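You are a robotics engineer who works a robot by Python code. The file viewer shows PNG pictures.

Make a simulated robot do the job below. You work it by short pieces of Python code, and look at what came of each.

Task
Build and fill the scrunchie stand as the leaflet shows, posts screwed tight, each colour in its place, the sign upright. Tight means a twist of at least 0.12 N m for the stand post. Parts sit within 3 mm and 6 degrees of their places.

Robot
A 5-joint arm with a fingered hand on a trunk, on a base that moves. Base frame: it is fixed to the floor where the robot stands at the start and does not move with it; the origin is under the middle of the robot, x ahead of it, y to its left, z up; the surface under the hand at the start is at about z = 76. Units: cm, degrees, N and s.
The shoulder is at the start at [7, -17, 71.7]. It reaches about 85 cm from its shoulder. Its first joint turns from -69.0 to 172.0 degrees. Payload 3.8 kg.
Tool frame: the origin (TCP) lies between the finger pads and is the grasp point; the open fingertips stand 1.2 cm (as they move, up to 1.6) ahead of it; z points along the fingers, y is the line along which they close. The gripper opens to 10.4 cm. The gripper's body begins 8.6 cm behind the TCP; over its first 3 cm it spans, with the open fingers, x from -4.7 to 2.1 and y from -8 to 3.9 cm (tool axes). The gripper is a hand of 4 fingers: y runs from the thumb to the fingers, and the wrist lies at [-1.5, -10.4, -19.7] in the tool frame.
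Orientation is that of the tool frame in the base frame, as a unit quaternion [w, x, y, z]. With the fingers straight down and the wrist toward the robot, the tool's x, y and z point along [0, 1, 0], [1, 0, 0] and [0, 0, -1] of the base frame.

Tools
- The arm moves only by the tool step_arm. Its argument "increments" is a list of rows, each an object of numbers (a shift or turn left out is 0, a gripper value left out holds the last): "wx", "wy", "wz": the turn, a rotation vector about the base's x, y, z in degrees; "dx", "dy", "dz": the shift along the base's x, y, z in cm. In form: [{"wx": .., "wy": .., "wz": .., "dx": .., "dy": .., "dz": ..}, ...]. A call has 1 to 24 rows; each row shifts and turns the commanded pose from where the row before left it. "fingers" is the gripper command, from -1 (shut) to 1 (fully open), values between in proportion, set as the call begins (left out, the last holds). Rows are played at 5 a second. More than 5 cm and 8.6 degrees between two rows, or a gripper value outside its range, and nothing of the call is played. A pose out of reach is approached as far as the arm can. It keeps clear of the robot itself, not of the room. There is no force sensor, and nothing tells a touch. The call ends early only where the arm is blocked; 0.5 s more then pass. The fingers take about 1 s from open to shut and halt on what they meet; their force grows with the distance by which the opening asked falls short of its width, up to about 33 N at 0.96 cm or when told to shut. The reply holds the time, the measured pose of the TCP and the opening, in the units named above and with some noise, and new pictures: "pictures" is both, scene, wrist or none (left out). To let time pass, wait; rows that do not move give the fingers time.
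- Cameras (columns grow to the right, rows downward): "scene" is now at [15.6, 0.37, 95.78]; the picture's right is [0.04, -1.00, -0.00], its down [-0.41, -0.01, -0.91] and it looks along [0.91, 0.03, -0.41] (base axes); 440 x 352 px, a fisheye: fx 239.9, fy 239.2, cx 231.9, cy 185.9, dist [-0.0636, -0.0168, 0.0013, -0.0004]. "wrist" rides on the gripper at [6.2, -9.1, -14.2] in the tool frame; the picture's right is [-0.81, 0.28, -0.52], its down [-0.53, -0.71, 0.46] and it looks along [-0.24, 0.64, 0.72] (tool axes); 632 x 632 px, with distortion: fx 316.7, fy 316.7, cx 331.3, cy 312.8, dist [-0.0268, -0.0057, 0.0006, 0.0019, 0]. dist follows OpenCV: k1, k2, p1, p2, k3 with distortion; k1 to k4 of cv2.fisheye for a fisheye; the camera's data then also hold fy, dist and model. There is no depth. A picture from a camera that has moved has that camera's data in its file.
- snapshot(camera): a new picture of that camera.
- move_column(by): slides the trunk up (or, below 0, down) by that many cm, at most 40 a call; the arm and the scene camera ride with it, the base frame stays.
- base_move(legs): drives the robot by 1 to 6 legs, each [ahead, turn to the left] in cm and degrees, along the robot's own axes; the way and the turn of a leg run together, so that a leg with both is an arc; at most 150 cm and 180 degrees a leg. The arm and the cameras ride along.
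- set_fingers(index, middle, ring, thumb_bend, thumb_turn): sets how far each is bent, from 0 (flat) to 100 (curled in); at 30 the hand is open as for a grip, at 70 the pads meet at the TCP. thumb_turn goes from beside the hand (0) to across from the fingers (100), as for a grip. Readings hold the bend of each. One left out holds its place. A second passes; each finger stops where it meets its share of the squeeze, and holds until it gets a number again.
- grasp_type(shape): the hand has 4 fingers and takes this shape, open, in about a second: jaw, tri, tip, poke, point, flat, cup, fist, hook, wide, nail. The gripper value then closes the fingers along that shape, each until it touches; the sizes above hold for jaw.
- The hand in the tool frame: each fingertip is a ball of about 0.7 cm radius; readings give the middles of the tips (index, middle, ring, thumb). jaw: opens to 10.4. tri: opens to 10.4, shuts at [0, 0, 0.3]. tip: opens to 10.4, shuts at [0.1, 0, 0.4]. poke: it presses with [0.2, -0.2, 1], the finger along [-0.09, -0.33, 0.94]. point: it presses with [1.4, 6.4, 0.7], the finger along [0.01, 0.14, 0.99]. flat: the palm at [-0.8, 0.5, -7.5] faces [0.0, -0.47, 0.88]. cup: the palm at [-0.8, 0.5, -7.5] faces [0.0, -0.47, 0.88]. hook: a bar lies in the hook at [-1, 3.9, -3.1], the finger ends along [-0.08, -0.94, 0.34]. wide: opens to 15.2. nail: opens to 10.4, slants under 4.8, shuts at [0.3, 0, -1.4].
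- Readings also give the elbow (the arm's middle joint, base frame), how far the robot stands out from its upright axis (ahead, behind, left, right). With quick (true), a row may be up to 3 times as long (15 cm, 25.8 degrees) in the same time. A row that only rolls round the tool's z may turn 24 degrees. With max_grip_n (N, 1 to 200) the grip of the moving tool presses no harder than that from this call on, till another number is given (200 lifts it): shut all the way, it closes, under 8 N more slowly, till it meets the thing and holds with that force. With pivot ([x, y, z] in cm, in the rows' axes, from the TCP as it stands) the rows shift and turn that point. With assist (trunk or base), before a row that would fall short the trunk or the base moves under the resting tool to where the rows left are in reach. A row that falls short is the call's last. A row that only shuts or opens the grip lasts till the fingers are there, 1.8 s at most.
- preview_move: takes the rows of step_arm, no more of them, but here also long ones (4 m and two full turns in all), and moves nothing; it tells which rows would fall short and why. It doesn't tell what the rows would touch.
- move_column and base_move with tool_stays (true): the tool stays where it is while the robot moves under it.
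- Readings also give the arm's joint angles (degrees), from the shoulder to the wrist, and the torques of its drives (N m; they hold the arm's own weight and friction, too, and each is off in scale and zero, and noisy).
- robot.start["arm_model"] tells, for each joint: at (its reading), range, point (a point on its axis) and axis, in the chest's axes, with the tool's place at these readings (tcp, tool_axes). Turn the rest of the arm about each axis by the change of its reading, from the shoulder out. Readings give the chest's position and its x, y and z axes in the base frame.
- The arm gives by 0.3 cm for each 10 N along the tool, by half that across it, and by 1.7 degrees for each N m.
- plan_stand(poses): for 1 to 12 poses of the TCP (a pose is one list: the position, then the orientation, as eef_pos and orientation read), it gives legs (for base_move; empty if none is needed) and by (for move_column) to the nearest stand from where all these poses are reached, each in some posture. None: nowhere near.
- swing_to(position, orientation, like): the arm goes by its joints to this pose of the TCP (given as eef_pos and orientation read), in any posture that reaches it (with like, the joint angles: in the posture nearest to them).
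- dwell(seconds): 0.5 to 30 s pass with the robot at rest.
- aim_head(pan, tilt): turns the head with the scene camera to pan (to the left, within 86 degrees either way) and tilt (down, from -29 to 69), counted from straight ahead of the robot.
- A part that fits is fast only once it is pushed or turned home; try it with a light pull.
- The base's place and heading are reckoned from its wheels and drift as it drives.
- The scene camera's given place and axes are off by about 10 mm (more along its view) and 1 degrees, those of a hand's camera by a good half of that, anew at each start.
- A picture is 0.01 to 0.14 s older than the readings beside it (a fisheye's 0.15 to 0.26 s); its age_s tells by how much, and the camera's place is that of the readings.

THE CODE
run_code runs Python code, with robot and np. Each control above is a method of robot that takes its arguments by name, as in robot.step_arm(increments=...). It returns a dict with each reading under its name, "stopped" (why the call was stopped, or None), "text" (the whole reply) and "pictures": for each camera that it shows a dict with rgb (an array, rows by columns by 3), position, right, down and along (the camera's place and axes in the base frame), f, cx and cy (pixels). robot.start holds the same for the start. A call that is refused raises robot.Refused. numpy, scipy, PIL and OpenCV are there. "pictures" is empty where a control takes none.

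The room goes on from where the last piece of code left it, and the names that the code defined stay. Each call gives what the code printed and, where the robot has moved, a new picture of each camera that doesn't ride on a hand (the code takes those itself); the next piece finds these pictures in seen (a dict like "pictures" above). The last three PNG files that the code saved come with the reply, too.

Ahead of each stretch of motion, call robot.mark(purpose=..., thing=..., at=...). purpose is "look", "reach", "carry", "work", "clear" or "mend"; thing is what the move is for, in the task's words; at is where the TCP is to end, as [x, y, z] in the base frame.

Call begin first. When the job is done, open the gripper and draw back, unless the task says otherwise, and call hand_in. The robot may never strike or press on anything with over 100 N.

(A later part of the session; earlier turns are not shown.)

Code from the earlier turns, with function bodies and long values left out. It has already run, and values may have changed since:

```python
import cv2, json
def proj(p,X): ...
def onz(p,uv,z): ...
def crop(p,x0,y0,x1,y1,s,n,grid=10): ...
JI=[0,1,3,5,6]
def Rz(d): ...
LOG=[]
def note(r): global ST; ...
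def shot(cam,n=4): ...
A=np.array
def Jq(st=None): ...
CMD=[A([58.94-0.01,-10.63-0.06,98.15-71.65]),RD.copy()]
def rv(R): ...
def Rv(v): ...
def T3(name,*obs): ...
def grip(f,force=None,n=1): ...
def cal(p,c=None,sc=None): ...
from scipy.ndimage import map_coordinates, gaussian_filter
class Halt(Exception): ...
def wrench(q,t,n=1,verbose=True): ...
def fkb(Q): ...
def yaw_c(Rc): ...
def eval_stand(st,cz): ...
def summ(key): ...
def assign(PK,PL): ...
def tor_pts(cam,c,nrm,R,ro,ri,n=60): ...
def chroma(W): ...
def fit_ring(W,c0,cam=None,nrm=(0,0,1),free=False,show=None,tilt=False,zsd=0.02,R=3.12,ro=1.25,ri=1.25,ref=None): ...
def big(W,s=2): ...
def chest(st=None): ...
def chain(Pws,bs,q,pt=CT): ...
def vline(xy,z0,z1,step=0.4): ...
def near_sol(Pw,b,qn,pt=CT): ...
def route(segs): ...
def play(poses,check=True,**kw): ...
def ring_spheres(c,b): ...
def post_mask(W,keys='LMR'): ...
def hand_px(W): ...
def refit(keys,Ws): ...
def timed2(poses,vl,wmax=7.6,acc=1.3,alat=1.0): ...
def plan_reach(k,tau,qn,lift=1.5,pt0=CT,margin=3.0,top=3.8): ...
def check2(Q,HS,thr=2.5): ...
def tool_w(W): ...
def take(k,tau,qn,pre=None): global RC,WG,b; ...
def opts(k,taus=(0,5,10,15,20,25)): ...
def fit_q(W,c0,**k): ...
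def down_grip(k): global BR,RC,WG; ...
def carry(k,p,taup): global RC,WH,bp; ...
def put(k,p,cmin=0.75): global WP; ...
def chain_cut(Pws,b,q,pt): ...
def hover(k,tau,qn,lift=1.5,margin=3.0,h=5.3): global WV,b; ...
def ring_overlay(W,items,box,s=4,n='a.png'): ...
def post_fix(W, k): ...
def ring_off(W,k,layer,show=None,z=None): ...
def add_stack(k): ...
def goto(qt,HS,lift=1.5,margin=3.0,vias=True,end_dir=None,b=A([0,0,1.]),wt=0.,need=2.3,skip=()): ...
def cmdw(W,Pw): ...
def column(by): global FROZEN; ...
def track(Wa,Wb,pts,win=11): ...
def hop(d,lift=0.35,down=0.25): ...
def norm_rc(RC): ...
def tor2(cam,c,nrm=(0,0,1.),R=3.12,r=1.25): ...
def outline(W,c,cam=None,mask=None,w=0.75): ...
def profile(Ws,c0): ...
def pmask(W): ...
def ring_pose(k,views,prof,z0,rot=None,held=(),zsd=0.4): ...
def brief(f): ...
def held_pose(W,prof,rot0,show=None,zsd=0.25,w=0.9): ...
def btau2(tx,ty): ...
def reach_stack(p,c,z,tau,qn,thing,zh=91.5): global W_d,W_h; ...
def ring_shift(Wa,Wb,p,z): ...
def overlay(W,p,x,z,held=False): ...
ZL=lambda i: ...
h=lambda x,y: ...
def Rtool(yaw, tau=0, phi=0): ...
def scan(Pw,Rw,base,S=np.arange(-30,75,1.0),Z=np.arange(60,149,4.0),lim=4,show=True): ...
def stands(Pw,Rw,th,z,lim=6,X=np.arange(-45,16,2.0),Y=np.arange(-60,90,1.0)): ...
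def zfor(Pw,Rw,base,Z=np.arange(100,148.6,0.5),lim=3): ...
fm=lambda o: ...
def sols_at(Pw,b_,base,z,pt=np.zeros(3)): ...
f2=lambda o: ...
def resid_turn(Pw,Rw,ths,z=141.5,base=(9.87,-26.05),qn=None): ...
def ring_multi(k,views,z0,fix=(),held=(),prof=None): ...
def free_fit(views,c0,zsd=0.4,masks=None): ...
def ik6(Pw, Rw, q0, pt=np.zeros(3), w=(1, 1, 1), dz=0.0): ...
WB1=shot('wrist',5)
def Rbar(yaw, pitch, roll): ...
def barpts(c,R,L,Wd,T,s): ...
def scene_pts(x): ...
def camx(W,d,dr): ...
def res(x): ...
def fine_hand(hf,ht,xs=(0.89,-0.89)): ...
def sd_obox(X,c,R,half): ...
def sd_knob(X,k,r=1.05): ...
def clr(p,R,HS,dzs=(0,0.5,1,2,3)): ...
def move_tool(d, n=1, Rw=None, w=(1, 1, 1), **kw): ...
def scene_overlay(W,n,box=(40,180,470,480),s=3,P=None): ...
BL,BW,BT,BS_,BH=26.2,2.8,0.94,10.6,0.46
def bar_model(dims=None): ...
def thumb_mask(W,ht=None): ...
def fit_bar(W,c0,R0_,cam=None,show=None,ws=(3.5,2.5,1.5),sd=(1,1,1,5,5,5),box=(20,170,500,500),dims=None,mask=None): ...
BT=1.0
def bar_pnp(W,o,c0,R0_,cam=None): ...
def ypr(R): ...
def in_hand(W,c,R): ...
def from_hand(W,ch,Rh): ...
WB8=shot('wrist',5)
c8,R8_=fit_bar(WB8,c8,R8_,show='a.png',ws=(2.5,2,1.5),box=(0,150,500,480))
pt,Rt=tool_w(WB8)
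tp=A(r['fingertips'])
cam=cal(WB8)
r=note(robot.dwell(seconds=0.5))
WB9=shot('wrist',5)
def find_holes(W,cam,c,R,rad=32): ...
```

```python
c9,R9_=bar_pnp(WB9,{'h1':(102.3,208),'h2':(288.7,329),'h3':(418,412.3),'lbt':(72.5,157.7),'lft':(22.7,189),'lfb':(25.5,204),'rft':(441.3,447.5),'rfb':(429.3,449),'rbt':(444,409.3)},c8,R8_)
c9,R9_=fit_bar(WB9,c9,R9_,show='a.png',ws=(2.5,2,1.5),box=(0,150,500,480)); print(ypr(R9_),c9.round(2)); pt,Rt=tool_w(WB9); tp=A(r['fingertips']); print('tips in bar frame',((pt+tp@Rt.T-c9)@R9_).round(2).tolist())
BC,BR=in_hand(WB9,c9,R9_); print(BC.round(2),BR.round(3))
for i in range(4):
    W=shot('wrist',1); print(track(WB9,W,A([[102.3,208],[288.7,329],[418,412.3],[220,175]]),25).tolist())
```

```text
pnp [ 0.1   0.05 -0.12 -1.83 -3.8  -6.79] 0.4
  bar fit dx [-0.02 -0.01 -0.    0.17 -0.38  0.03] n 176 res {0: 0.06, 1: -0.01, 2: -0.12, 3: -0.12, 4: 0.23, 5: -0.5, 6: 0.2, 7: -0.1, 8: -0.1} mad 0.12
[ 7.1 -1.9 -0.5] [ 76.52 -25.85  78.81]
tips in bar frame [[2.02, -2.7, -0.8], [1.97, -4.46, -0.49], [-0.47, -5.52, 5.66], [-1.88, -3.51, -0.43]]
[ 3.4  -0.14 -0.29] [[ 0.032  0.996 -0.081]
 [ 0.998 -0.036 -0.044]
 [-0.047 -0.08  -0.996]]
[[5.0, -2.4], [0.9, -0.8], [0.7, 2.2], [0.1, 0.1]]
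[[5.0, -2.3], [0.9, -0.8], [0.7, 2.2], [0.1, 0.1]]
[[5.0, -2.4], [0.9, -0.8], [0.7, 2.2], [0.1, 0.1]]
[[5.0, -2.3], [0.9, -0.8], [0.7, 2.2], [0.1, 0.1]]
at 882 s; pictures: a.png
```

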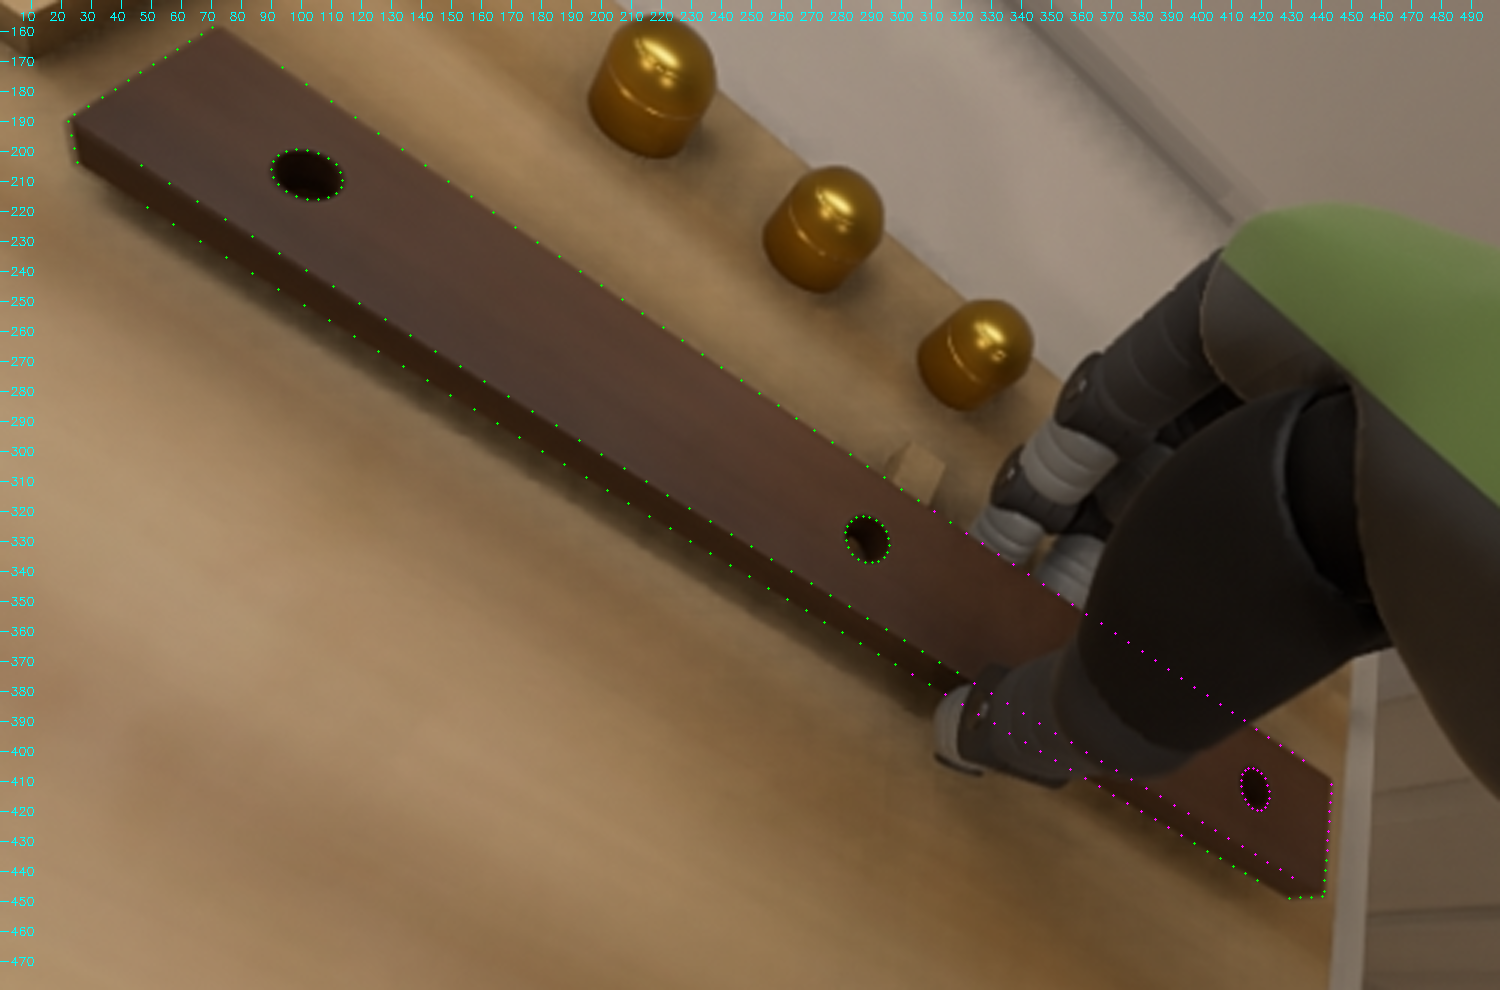

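```python
robot.mark(purpose="carry",thing="top bar",at=[45.3,17.9,89.6])
r=column(3.5); WB10=shot('wrist',5); print(r['bend'],r['fingertips'],r['finger_gap'])
def bar_now(W,show='a.png',ws=(8,5,3,2,1.5)):
    global BC,BR
    pt,Rt=tool_w(W); c,R=from_hand(W,BC,BR); cam=cal(W); P=barpts(c,R,BL,BW,BT,BS_)
    c,R=fit_bar(W,c,R,show=show,ws=ws,box=(0,130,500,480)); BC,BR=in_hand(W,c,R); tp=A(W['st']['fingertips'])
    print('  bar',c.round(2),ypr(R),'in hand',BC.round(2),np.degrees(rv(BR@A([[0,1,0],[1,0,0],[0,0,-1.]]))).round(1),'tips',((pt+tp@Rt.T-c)@R)[[0,1,3]].round(2).tolist()); return c,R
c,R=bar_now(WB10)
```

```text
[59.0, 61.0, 95.0, 66.0, 100.0] [[0.84, 2.01, 0.63], [-1.13, 1.79, 0.42], [-2.57, -0.66, -5.47], [-0.07, -2.04, 0.45]] 1.22
  bar fit dx [ 0.45 -0.12 -1.05  3.08 -0.07  0.9 ] n 96 res {0: 0.34, 1: -0.27, 2: -0.08, 3: 0.06, 7: 0.21, 8: 0.23} mad 0.39
  bar [ 76.94 -25.75  81.24] [ 7.9  1.  -1. ] in hand [3.37 0.33 0.75] [-3.1  7.7 -2.9] tips [[1.56, -2.58, 0.37], [1.27, -4.49, 0.86], [-2.51, -3.24, 0.88]]
at 884 s; pictures: scene, a.png
```

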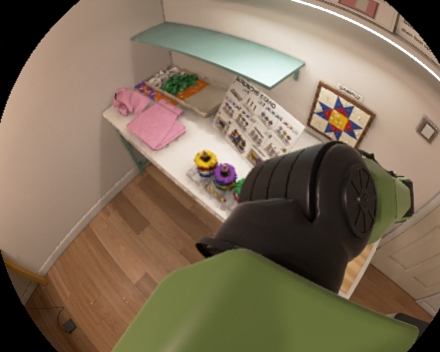

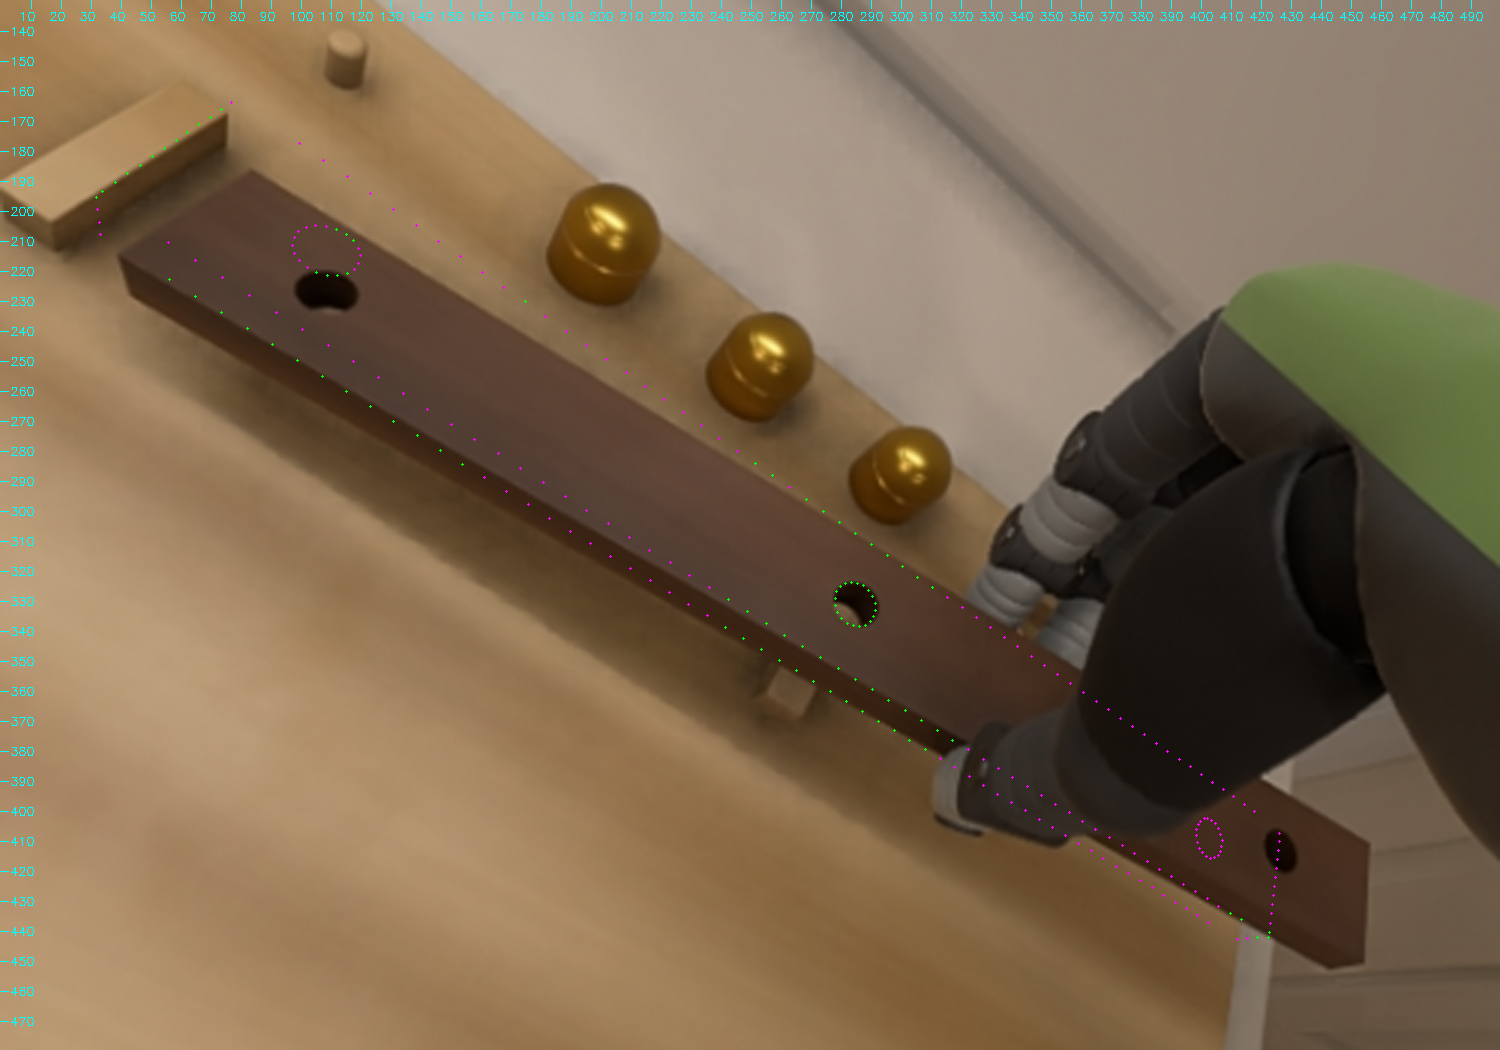

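```python
BC,BR=in_hand(WB9,c9,R9_); c,R=from_hand(WB10,BC,BR)
c,R=bar_pnp(WB10,{'h1':(108.7,227),'h2':(284.7,331),'h3':(426.5,413),'lbt':(83,186),'lft':(39,214.5),'lfb':(43,228),'rft':(454.5,450.5),'rfb':(442.5,452.5),'rbt':(456.5,410.5)},c,R)
BC,BR=in_hand(WB10,c,R); c,R=bar_now(WB10,ws=(2.5,2,1.5)); print({k:v.round(2).tolist() for k,v in barpts(c,R,BL,BW,BT,BS_).items()})
W=shot('wrist',2); print(track(WB10,W,A([[108.7,227],[284.7,331],[426.5,413]]),25).tolist())
for l in LOG:
    if l.get('shape')=='tri' and l['finger_gap']<3.2 and l['t']>430 and l['t']<520: print(l['t'],l['finger_gap'],l['bend'],A(l['fingertips'])[[0,1,3]].tolist())
```

```text
pnp [ 0.12  0.01 -0.52 -7.53  0.33 -2.  ] 0.5
  bar fit dx [-0.01 -0.01  0.01  0.08 -0.46  0.06] n 178 res {0: 0.08, 1: -0.02, 2: -0.07, 3: -0.06, 4: 0.09, 5: 0.23, 6: 0.12, 7: -0.12, 8: -0.02} mad 0.11
  bar [ 76.6  -25.64  81.77] [ 5.1 -9.4  0.2] in hand [ 3.45 -0.02  0.22] [-1.8 -2.8  0.1] tips [[2.01, -2.59, -0.6], [1.8, -4.56, -0.48], [-2.03, -3.51, -0.34]]
{'h1': [75.66, -15.22, 80.03], 'h2': [76.6, -25.64, 81.77], 'h3': [77.53, -36.05, 83.5], 'lbt': [76.83, -12.64, 79.62], 'lft': [74.05, -12.89, 79.63], 'lfb': [74.06, -13.05, 78.64], 'rbt': [79.15, -38.38, 83.91], 'rft': [76.36, -38.63, 83.92], 'rfb': [76.37, -38.8, 82.93]}
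[[-0.3, 6.8], [-0.9, 1.3], [2.1, -1.0]]
430.4 1.51 [63.0, 68.0, 100.0, 63.0, 100.0] [[0.93, 1.62, 0.33], [-0.99, 1.23, 0.23], [0.1, -1.47, 0.24]]
431.6 1.51 [64.0, 67.0, 100.0, 63.0, 100.0] [[0.93, 1.62, 0.33], [-0.99, 1.23, 0.23], [-0.02, -1.51, 0.26]]
432.7 1.51 [63.0, 67.0, 100.0, 63.0, 100.0] [[0.72, 1.55, 0.36], [-0.99, 1.23, 0.23], [-0.09, -1.54, 0.26]]
438.8 1.5 [65.0, 66.0, 99.0, 63.0, 100.0] [[1.02, 1.4, 0.2], [-1.07, 1.35, 0.28], [0.01, -1.47, 0.22]]
440.6 1.48 [67.0, 65.0, 100.0, 63.0, 100.0] [[0.92, 1.15, 0.34], [-0.93, 1.53, 0.22], [-0.4, -1.49, 0.15]]
442.1 1.47 [67.0, 65.0, 100.0, 62.0, 100.0] [[0.96, 1.2, 0.31], [-0.93, 1.43, 0.34], [-0.36, -1.65, 0.22]]
443.4 1.43 [64.0, 68.0, 100.0, 62.0, 100.0] [[0.84, 1.55, 0.38], [-0.83, 1.26, 0.18], [-0.23, -1.6, 0.18]]
444.6 1.47 [63.0, 71.0, 100.0, 63.0, 100.0] [[0.71, 1.66, 0.42], [-0.95, 0.66, -0.11], [-0.17, -1.49, 0.22]]
455.6 1.84 [63.0, 65.0, 98.0, 62.0, 100.0] [[0.96, 1.42, 0.45], [-0.94, 1.45, 0.33], [0.0, -1.64, 0.16]]
456.6 1.61 [63.0, 64.0, 100.0, 63.0, 100.0] [[0.96, 1.42, 0.45], [-0.9, 1.45, 0.4], [0.0, -1.86, 0.27]]
457.8 1.67 [64.0, 65.0, 100.0, 62.0, 100.0] [[0.96, 1.42, 0.45], [-0.9, 1.45, 0.4], [0.0, -1.86, 0.27]]
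461.9 1.52 [63.0, 64.0, 100.0, 63.0, 100.0] [[0.96, 1.42, 0.45], [-0.9, 1.45, 0.4], [0.0, -1.86, 0.27]]
462.9 1.48 [63.0, 64.0, 100.0, 63.0, 100.0] [[0.96, 1.42, 0.45], [-0.9, 1.45, 0.4], [0.0, -1.86, 0.27]]
464.1 1.52 [63.0, 64.0, 100.0, 63.0, 100.0] [[0.89, 1.48, 0.53], [-0.74, 1.39, 0.39], [0.0, -1.86, 0.27]]
464.9 1.62 [63.0, 64.0, 98.0, 62.0, 100.0] [[0.89, 1.48, 0.53], [-0.74, 1.39, 0.39], [-0.02, -1.96, 0.24]]
465.8 1.63 [62.0, 64.0, 98.0, 62.0, 100.0] [[0.87, 1.56, 0.53], [-0.84, 1.53, 0.5], [0.13, -1.77, 0.28]]
469.4 1.62 [64.0, 65.0, 100.0, 63.0, 100.0] [[0.85, 1.41, 0.38], [-0.89, 1.36, 0.45], [-0.03, -1.87, 0.27]]
478.6 1.79 [63.0, 65.0, 100.0, 63.0, 100.0] [[0.84, 1.59, 0.34], [-0.94, 1.46, 0.24], [0.05, -1.77, 0.25]]
487.3 1.8 [64.0, 65.0, 100.0, 63.0, 100.0] [[0.91, 1.45, 0.33], [-0.89, 1.43, 0.32], [0.05, -1.7, 0.36]]
495.6 1.94 [64.0, 64.0, 100.0, 63.0, 100.0] [[0.83, 1.59, 0.37], [-0.9, 1.45, 0.24], [-0.04, -1.78, 0.34]]
503.8 1.86 [64.0, 66.0, 100.0, 62.0, 100.0] [[0.92, 1.56, 0.44], [-0.84, 1.38, 0.33], [-0.05, -1.69, 0.23]]
512.9 1.84 [64.0, 65.0, 100.0, 62.0, 100.0] [[0.97, 1.47, 0.35], [-0.91, 1.48, 0.35], [-0.03, -1.63, 0.21]]
at 886 s; pictures: a.png
```

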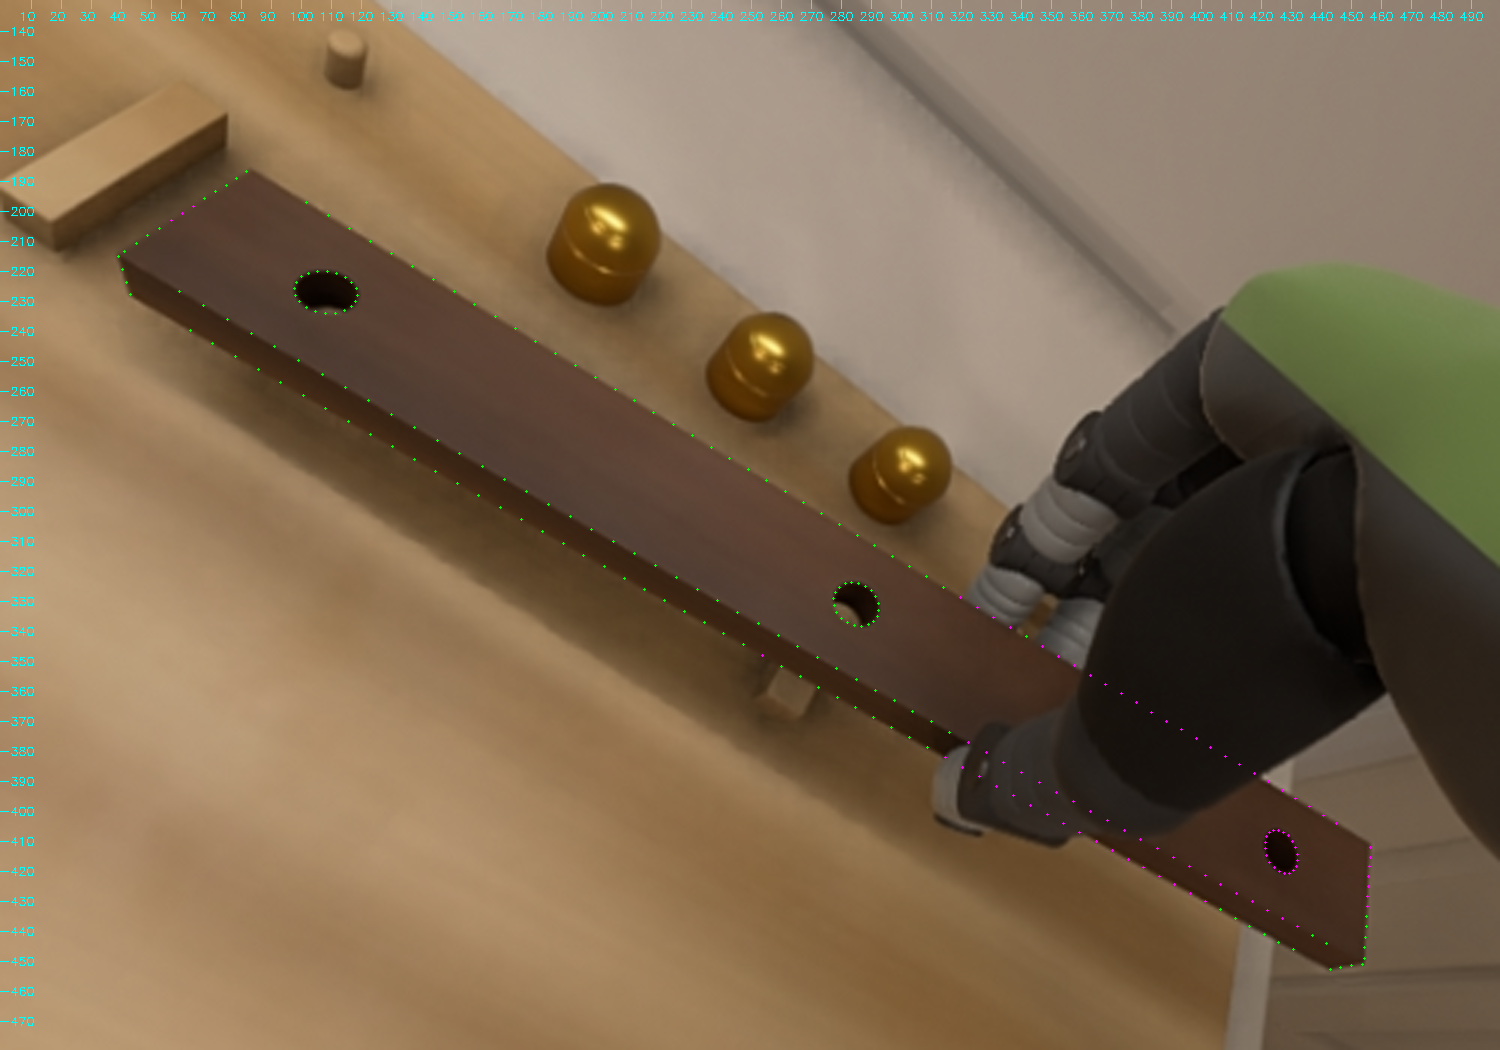

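```python
T3('rest2 back right top',(WB10,(75.3,167)),(WB9,(76,122)),(WB1,h(97,447)))
T3('rest2 front right top',(WB10,(16.3,203)),(WB9,(7.5,155)))
T3('rest2 back left top',(WB10,(61,157)),(WB1,h(69,421)))
print(onz(cal(WB10),A([[75.3,167],[61,157],[16.3,203]]),77.6).round(2), onz(cal(WB10),A([[75.3,178],[18,213]]),76.75).round(2))
print(onz(cal(WB10),A([[259,352],[271,360],[255,363],[267,370]]),77.6).round(2))
pc,Rc=chest(); base=(pc[0],pc[1],104.55); print(pc,(pc+Rc@CMD[0]).round(2))
for P in ([77.6,-25,79],[77.5,-23.5,79.0],[77.2,-21.5,78.7],[77.1,-20,78.7]):
    for tau in (4,0,-4):
        print(P,tau,fm(zfor(P,Rtool(6,tau),base)),[ (dz,)+tuple(x.round(1).tolist() for x in ik6(A(P),Rtool(6,tau),Jq(),dz=dz)[:2]) for dz in (-3,0)])
```

```text
rest2 back right top [ 78.31 -10.8   78.03] [[1.1, 2.7], [-1.2, -1.9], [-0.0, -1.2]]
rest2 front right top [ 75.02 -10.36  76.86] [[1.3, 0.0], [-1.5, -0.1]]
rest2 back left top [78.37 -9.76 77.94] [[0.8, 0.5], [-0.9, -0.4]]
[[ 78.68 -10.37  77.6 ]
 [ 78.57  -9.5   77.6 ]
 [ 74.66 -10.76  77.6 ]] [[ 78.62 -10.46  76.75]
 [ 74.64 -10.78  76.75]]
[[ 76.75 -25.96  77.6 ]
 [ 76.84 -26.96  77.6 ]
 [ 75.94 -26.14  77.6 ]
 [ 76.07 -27.09  77.6 ]]
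[  9.87 -26.1  144.13] [ 77.   -29.15  82.3 ]
[77.6, -25, 79] 4 [] [(-3, [-32.6, 38.7, 4.0, 21.2, 119.0], [0.0, 2.7, 0.3]), (0, [-28.6, 37.4, 10.8, -3.5, 115.8], [-10.5, -4.1, -7.5])]
[77.6, -25, 79] 0 [] [(-3, [-46.2, 40.9, 30.4, 0.9, 125.4], [-1.3, 2.2, -0.7]), (0, [-28.5, 37.4, 10.8, -3.6, 113.4], [-7.9, -4.0, -5.5])]
[77.6, -25, 79] -4 [] [(-3, [-47.6, 41.3, 35.0, -5.6, 124.1], [-0.5, 0.7, -0.3]), (0, [-28.4, 37.5, 10.8, -3.6, 111.1], [-5.3, -3.6, -3.5])]
[77.5, -23.5, 79.0] 4 [] [(-3, [-44.9, 41.1, 28.3, 5.0, 127.0], [-1.9, 3.3, -0.8]), (0, [-28.5, 37.8, 10.6, 0.3, 115.8], [-7.9, -2.8, -5.3])]
[77.5, -23.5, 79.0] 0 [] [(-3, [-47.0, 41.7, 34.2, -2.5, 126.3], [-1.2, 1.7, -0.7]), (0, [-28.5, 37.9, 10.6, 0.4, 113.6], [-5.1, -2.6, -3.4])]
[77.5, -23.5, 79.0] -4 [(142.8, [-40, 40, 26, -2, 119], -0.41)] [(-3, [-47.9, 42.0, 37.9, -8.2, 124.7], [-0.2, 0.3, -0.1]), (0, [-28.5, 37.9, 10.8, 0.4, 111.4], [-2.4, -2.2, -1.5])]
[77.2, -21.5, 78.7] 4 [] [(-3, [-45.4, 42.0, 33.0, 0.3, 127.7], [-1.8, 2.7, -0.8]), (0, [-27.4, 38.1, 10.4, 2.2, 115.3], [-5.8, -1.9, -3.9])]
[77.2, -21.5, 78.7] 0 [] [(-3, [-46.7, 42.4, 37.3, -5.9, 126.4], [-0.8, 1.2, -0.5]), (0, [-27.4, 38.2, 10.5, 2.2, 113.1], [-3.0, -1.7, -2.0])]
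[77.2, -21.5, 78.7] -4 [(137.8, [-58, 47, 54, -17, 134], -0.23)] [(-3, [-47.2, 42.6, 40.3, -11.2, 124.5], [0.2, -0.3, 0.1]), (0, [-27.9, 38.3, 11.5, 1.8, 111.3], [-0.2, -1.3, -0.1])]
[77.1, -20, 78.7] 4 [] [(-3, [-45.7, 42.7, 36.0, -2.6, 128.4], [-1.6, 2.2, -0.7]), (0, [-26.7, 38.5, 10.2, 4.3, 115.2], [-3.8, -1.2, -2.5])]
[77.1, -20, 78.7] 0 [] [(-3, [-46.6, 43.0, 39.5, -8.3, 126.8], [-0.5, 0.7, -0.3]), (0, [-27.0, 38.6, 10.7, 4.2, 113.2], [-1.0, -0.9, -0.7])]
[77.1, -20, 78.7] -4 [] [(-3, [-46.9, 43.2, 42.2, -13.3, 124.7], [0.6, -0.8, 0.4]), (0, [-31.2, 39.1, 19.2, -2.5, 113.6], [0.5, -1.1, 0.3])]
at 886 s; pictures: none, as the robot has not moved
```

```python
def plan_tool(wps,q=None,w=(1,1,1),n=8):
    # waypoints [(P,Rw)] -> dense joint path through the nearest feasible poses
    pc,Rc=chest(); p0=pc+Rc@CMD[0]; R0_=Rc@CMD[1]; q=ik6(p0,R0_,Jq() if q is None else q)[0]; Q=[q]
    for P,Rw in wps:
        for f in np.linspace(0,1,n+1)[1:]:
            q,e,ep=ik6(p0+(A(P)-p0)*f,Rv(rv(Rw@R0_.T)*f)@R0_,q,w=w); Q.append(q)
            if ep>0.05: raise Halt('ik')
        p0=A(P,float); R0_=Rw; print('  wp',np.round(P,1),q.round(0),e.round(1))
    return Q
Q=plan_tool([([77.2,-28.2,83.4],Rtool(5.5,-1)),([77.25,-23.3,83.4],Rtool(5.5,1))])
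BRs=Rv(np.radians([0,-4,0]))@BR
p,R,_=fkb(A(Q)); print([ (lambda P:(P['lfb'].round(1).tolist()))(barpts(pc+Rc@(a+b_@BC),Rc@b_@BRs,BL,BW,BT,BS_)) for a,b_ in zip(p[::2],R[::2])], ypr(Rc@R[0]@BRs))
robot.mark(purpose="mend",thing="top bar (creeps in an off-centre grip): onto its two rests",at=[77.25,-23.3,78.8])
r=play(route([(Q,2.2)])); WB11=shot('wrist',2); print(r['fingertips'],r['finger_gap']); crop(WB11,0,130,500,480,3,'a.png')
```

```text
wp [ 77.2 -28.2  83.4] [-53.  41.  37.  -1. 129.] [-2.3  3.2 -1.4]
  wp [ 77.2 -23.3  83.4] [-53.  44.  43.  -6. 132.] [-1.9  2.3 -1.1]
[[74.1, -13.5, 77.6], [74.2, -13.1, 78.2], [74.3, -12.8, 78.7], [74.4, -12.5, 79.3], [74.5, -12.2, 79.8], [74.5, -10.9, 80.0], [74.5, -9.7, 80.1], [74.5, -8.4, 80.3], [74.5, -7.2, 80.5]] [  5.5 -13.7   0. ]
[[0.8, 1.95, 0.61], [-1.13, 1.79, 0.42], [-2.57, -0.66, -5.47], [-0.1, -1.95, 0.52]] 1.12
at 888 s; pictures: scene, a.png
```

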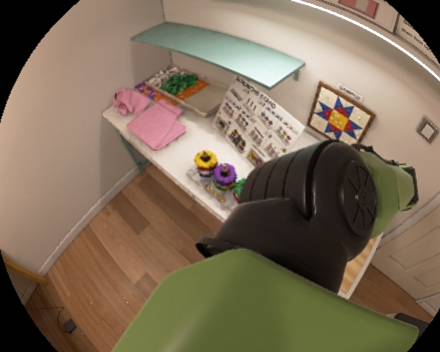

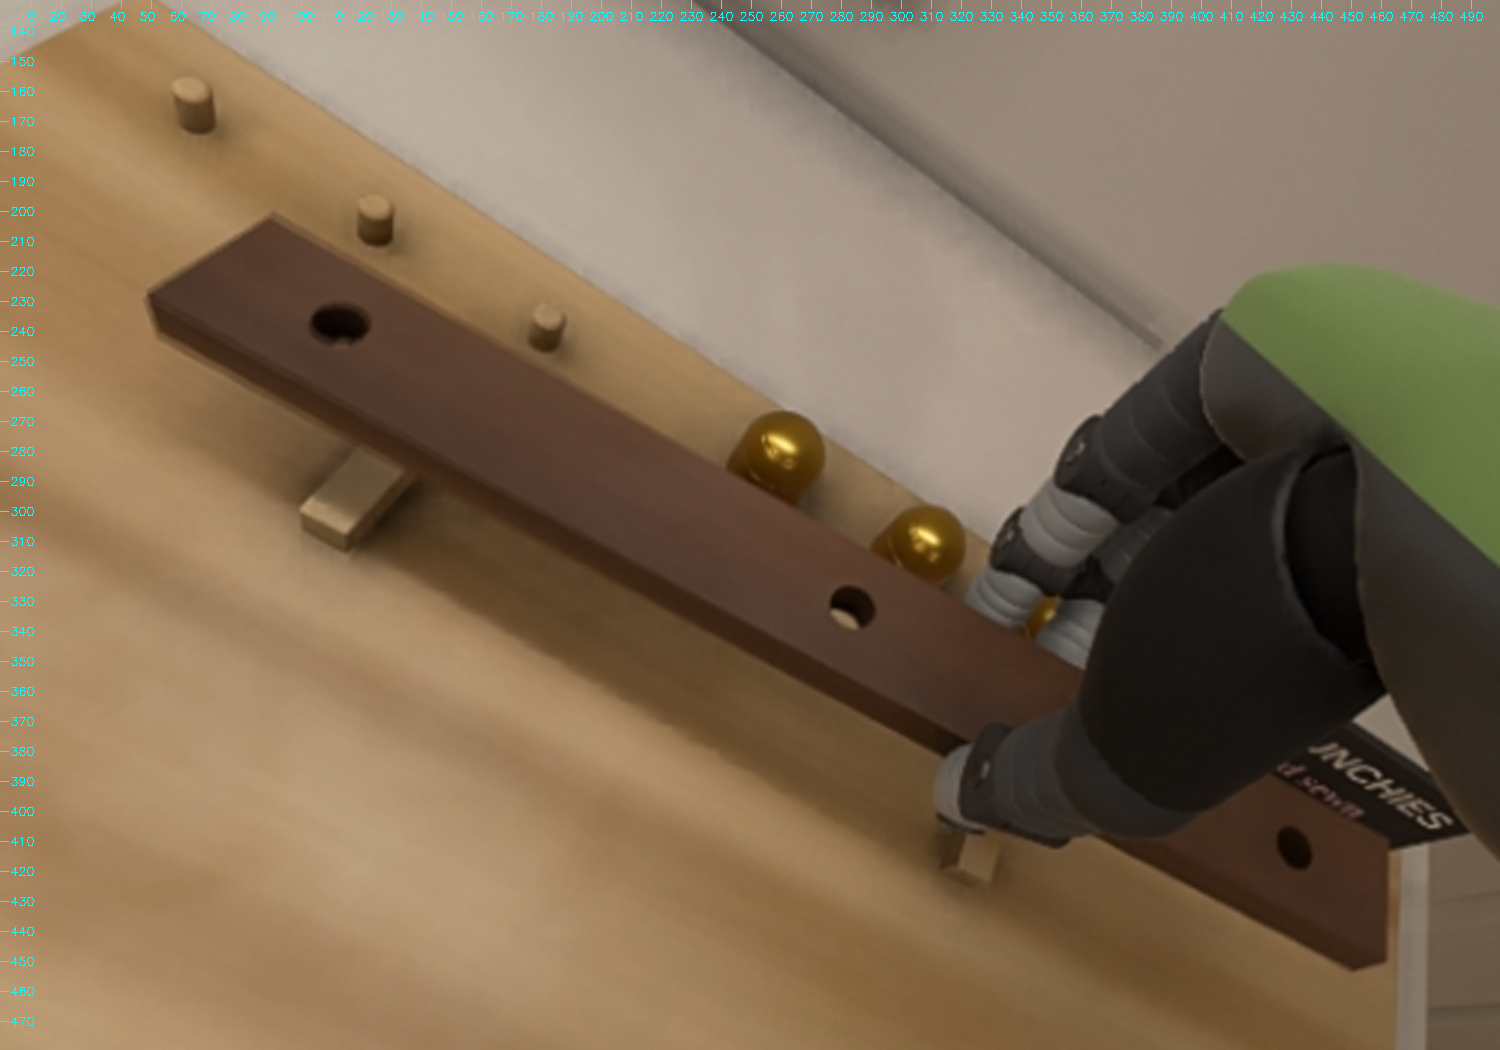

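```python
r=move_tool([0,0,-1.5],2,Rw=Rtool(5.5,0.5)); r=column(-3.1); print(r['eef_pos'],wrench(Jq(),A(r['joint torques'])[JI])[0][:3].round(1))
r=grip(-0.18,22,n=2); WB12=shot('wrist',4); print(r['fingertips'],r['finger_gap'],r['bend'])
c,R=A([76.9,-19.8,78.7]),Rbar(5,0,0); o=find_holes(WB12,cal(WB12),c,R); print(o); crop(WB12,0,130,500,480,3,'a.png')
```

```text
q [-47.  42.  35.  -3. 127.] e [-1.3  1.9 -0.7]
[77.2, -23.31, 78.81] [-0.7 -2.4 -4.3]
[[0.82, 2.93, 0.4], [-0.93, 2.83, 0.4], [-2.57, -0.66, -5.47], [-0.06, -2.92, 0.32]] 4.18 [53.0, 54.0, 95.0, 54.0, 100.0]
{'h1': (np.int64(118), np.int64(215)), 'h2': (np.int64(284), np.int64(326)), 'h3': (np.int64(421), np.int64(417))}
at 894 s; pictures: scene, a.png
```

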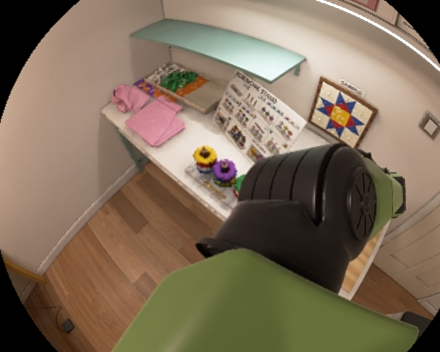

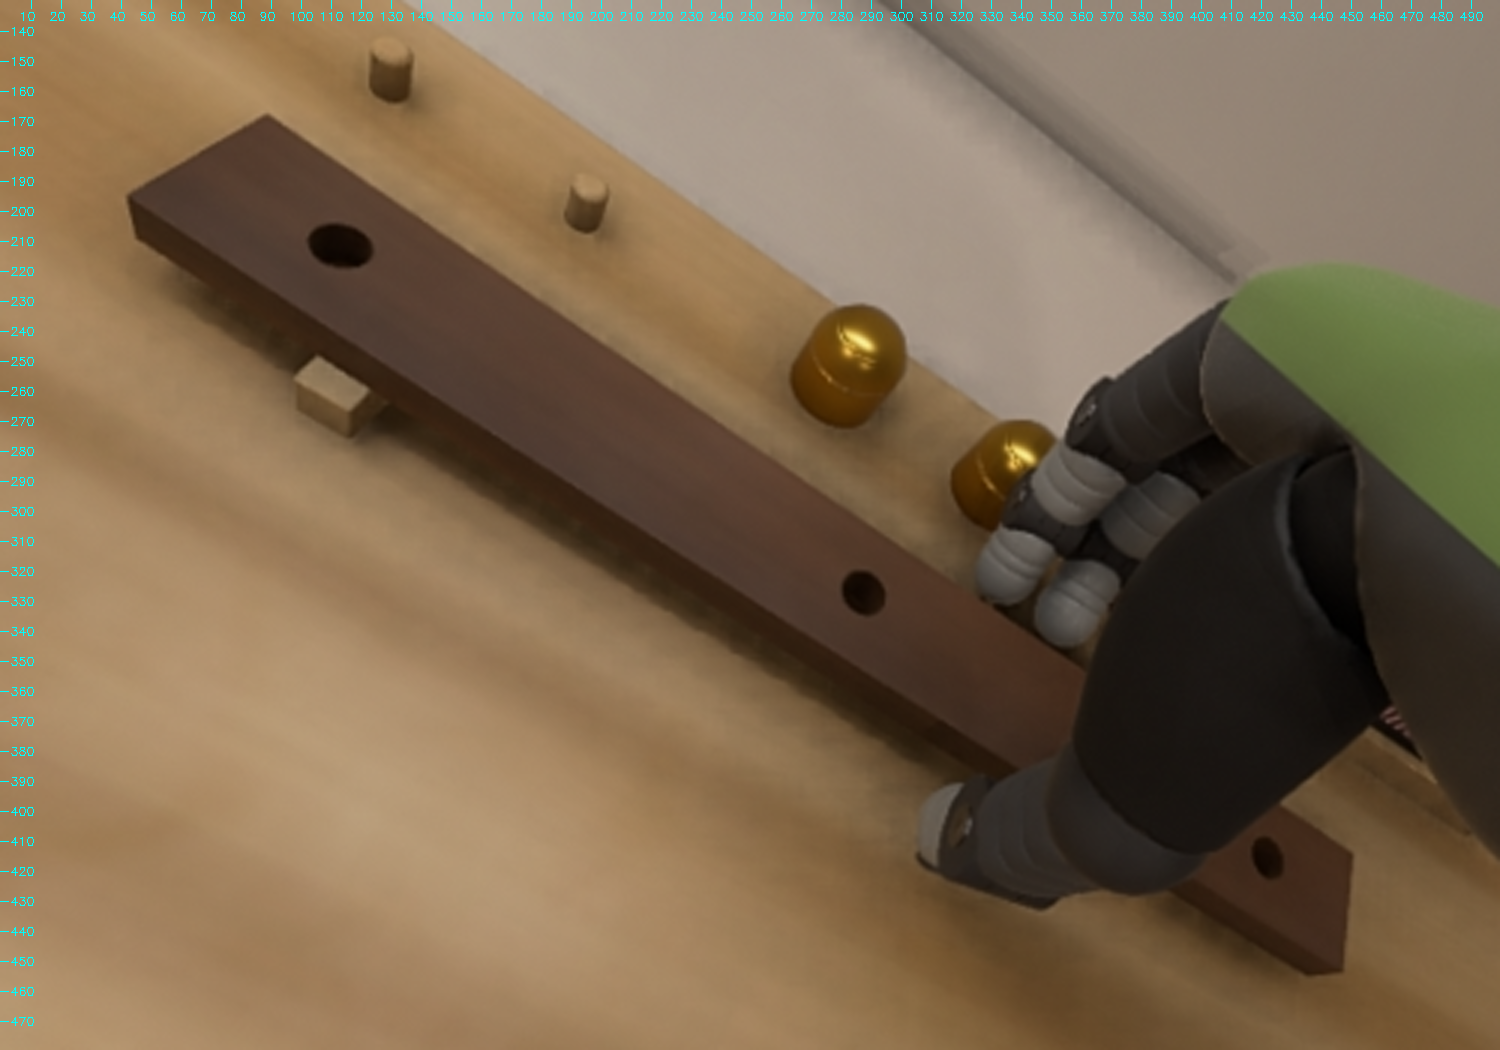

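```python
def hole_c(W,u,rad=14):
    g=W['rgbf'].sum(2); x0,y0=int(u[0])-rad,int(u[1])-rad; sub=g[max(y0,0):y0+2*rad+1,max(x0,0):x0+2*rad+1]; thr=0.72*np.median(sub[sub>np.percentile(sub,45)]); n,lab,st,ce=cv2.connectedComponentsWithStats((sub<thr).astype(np.uint8))
    k=lab[int(u[1])-max(y0,0),int(u[0])-max(x0,0)]; pts=np.argwhere(lab==k)[:,::-1]; e=cv2.fitEllipse(cv2.convexHull(pts.astype(np.int32))); return (e[0][0]+max(x0,0),e[0][1]+max(y0,0))
c,R=bar_pnp(WB12,{'h1':(113.2,211.5),'h2':(287.7,327),'h3':(422,415.3),'lbt':(88.7,167.3),'lft':(41.8,195),'lfb':(45,209),'rft':(447,453),'rfb':(435.5,454.7),'rbt':(450.7,414)},c,R)
BC,BR=in_hand(WB12,c,R); c12,R12=bar_now(WB12,ws=(2.5,2,1.5)); pt,Rt=tool_w(WB12); pc,Rc=chest(); p0=pc+Rc@CMD[0]; print('cam tool',pt.round(2),'cmd',p0.round(2),np.degrees(rv(Rt@(Rc@CMD[1]).T)).round(1))
tgt=c12+R12@[0,0.0,-0.48]+[0,0,0.42]; print(tgt.round(2),(tgt-pt).round(2))
q,e,ep=ik6(p0+tgt-pt,R12@Rtool(0),Jq()); print(q.round(0),e.round(1))
```

```text
pnp [ 0.18 -0.07  0.15  0.02 -0.22 -1.28] 0.3
  bar fit dx [-0.02 -0.    0.01  0.03 -0.32 -0.05] n 167 res {0: 0.08, 1: -0.04, 2: -0.15, 3: -0.06, 4: 0.01, 5: 0.22, 6: 0.04, 7: -0.11, 8: -0.14} mad 0.12
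  bar [ 77.06 -19.87  78.86] [ 3.7  0.  -0.5] in hand [ 3.46  0.11 -0.04] [-2.6  0.6  1.2] tips [[2.85, -2.58, -0.54], [2.79, -4.34, -0.51], [-2.97, -3.58, -0.19]]
cam tool [ 77.24 -23.33  78.86] cmd [ 77.25 -23.3   78.8 ] [-0.   0.1  0.1]
[ 77.07 -19.87  78.8 ] [-0.18  3.46 -0.06]
[-47.  43.  42. -12. 129.] [-0.3  0.4 -0.2]
at 894 s; pictures: a.png
```

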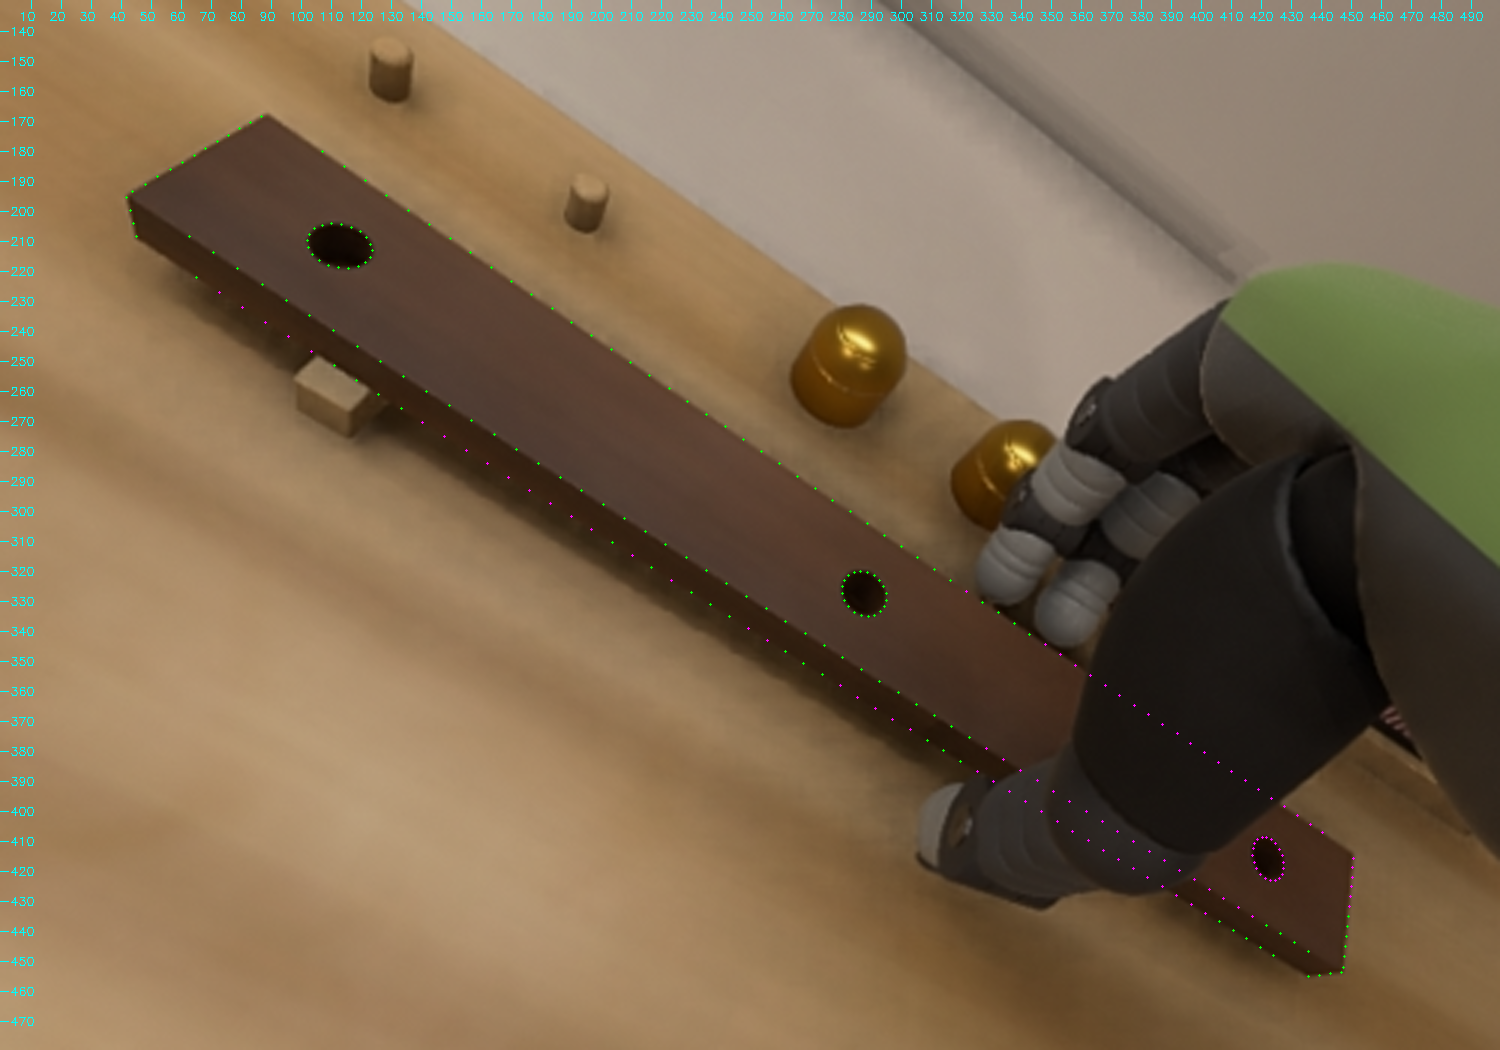

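```python
robot.mark(purpose="reach",thing="top bar at its balance point",at=[77.07,-19.87,78.8])
r=move_tool(tgt-pt,3,Rw=Rz(3.9)@Rtool(0)); WB13=shot('wrist',4); BC,BR=in_hand(WB13,c12,R12); c13,R13=bar_now(WB13,ws=(5,3,2,1.5))
```

```text
q [-47.  43.  41. -11. 129.] e [-0.1  0.1 -0.1]
  bar fit dx [ 0.13  0.01 -0.16 -0.03  0.06  0.08] n 169 res {0: 0.06, 1: -0.03, 2: -0.12, 3: -0.06, 4: 0.21, 5: 0.1, 6: -0.11, 7: -0.1, 8: 0.08, 9: -0.16} mad 0.13
  bar [ 77.19 -19.87  78.7 ] [ 3.8 -0.  -0.5] in hand [ 0.05 -0.04 -0.07] [-0.6  0.2  0.2] tips [[2.82, 0.82, -0.54], [2.87, -0.97, -0.49], [-2.88, -0.12, -0.36]]
at 895 s; pictures: scene, a.png
```

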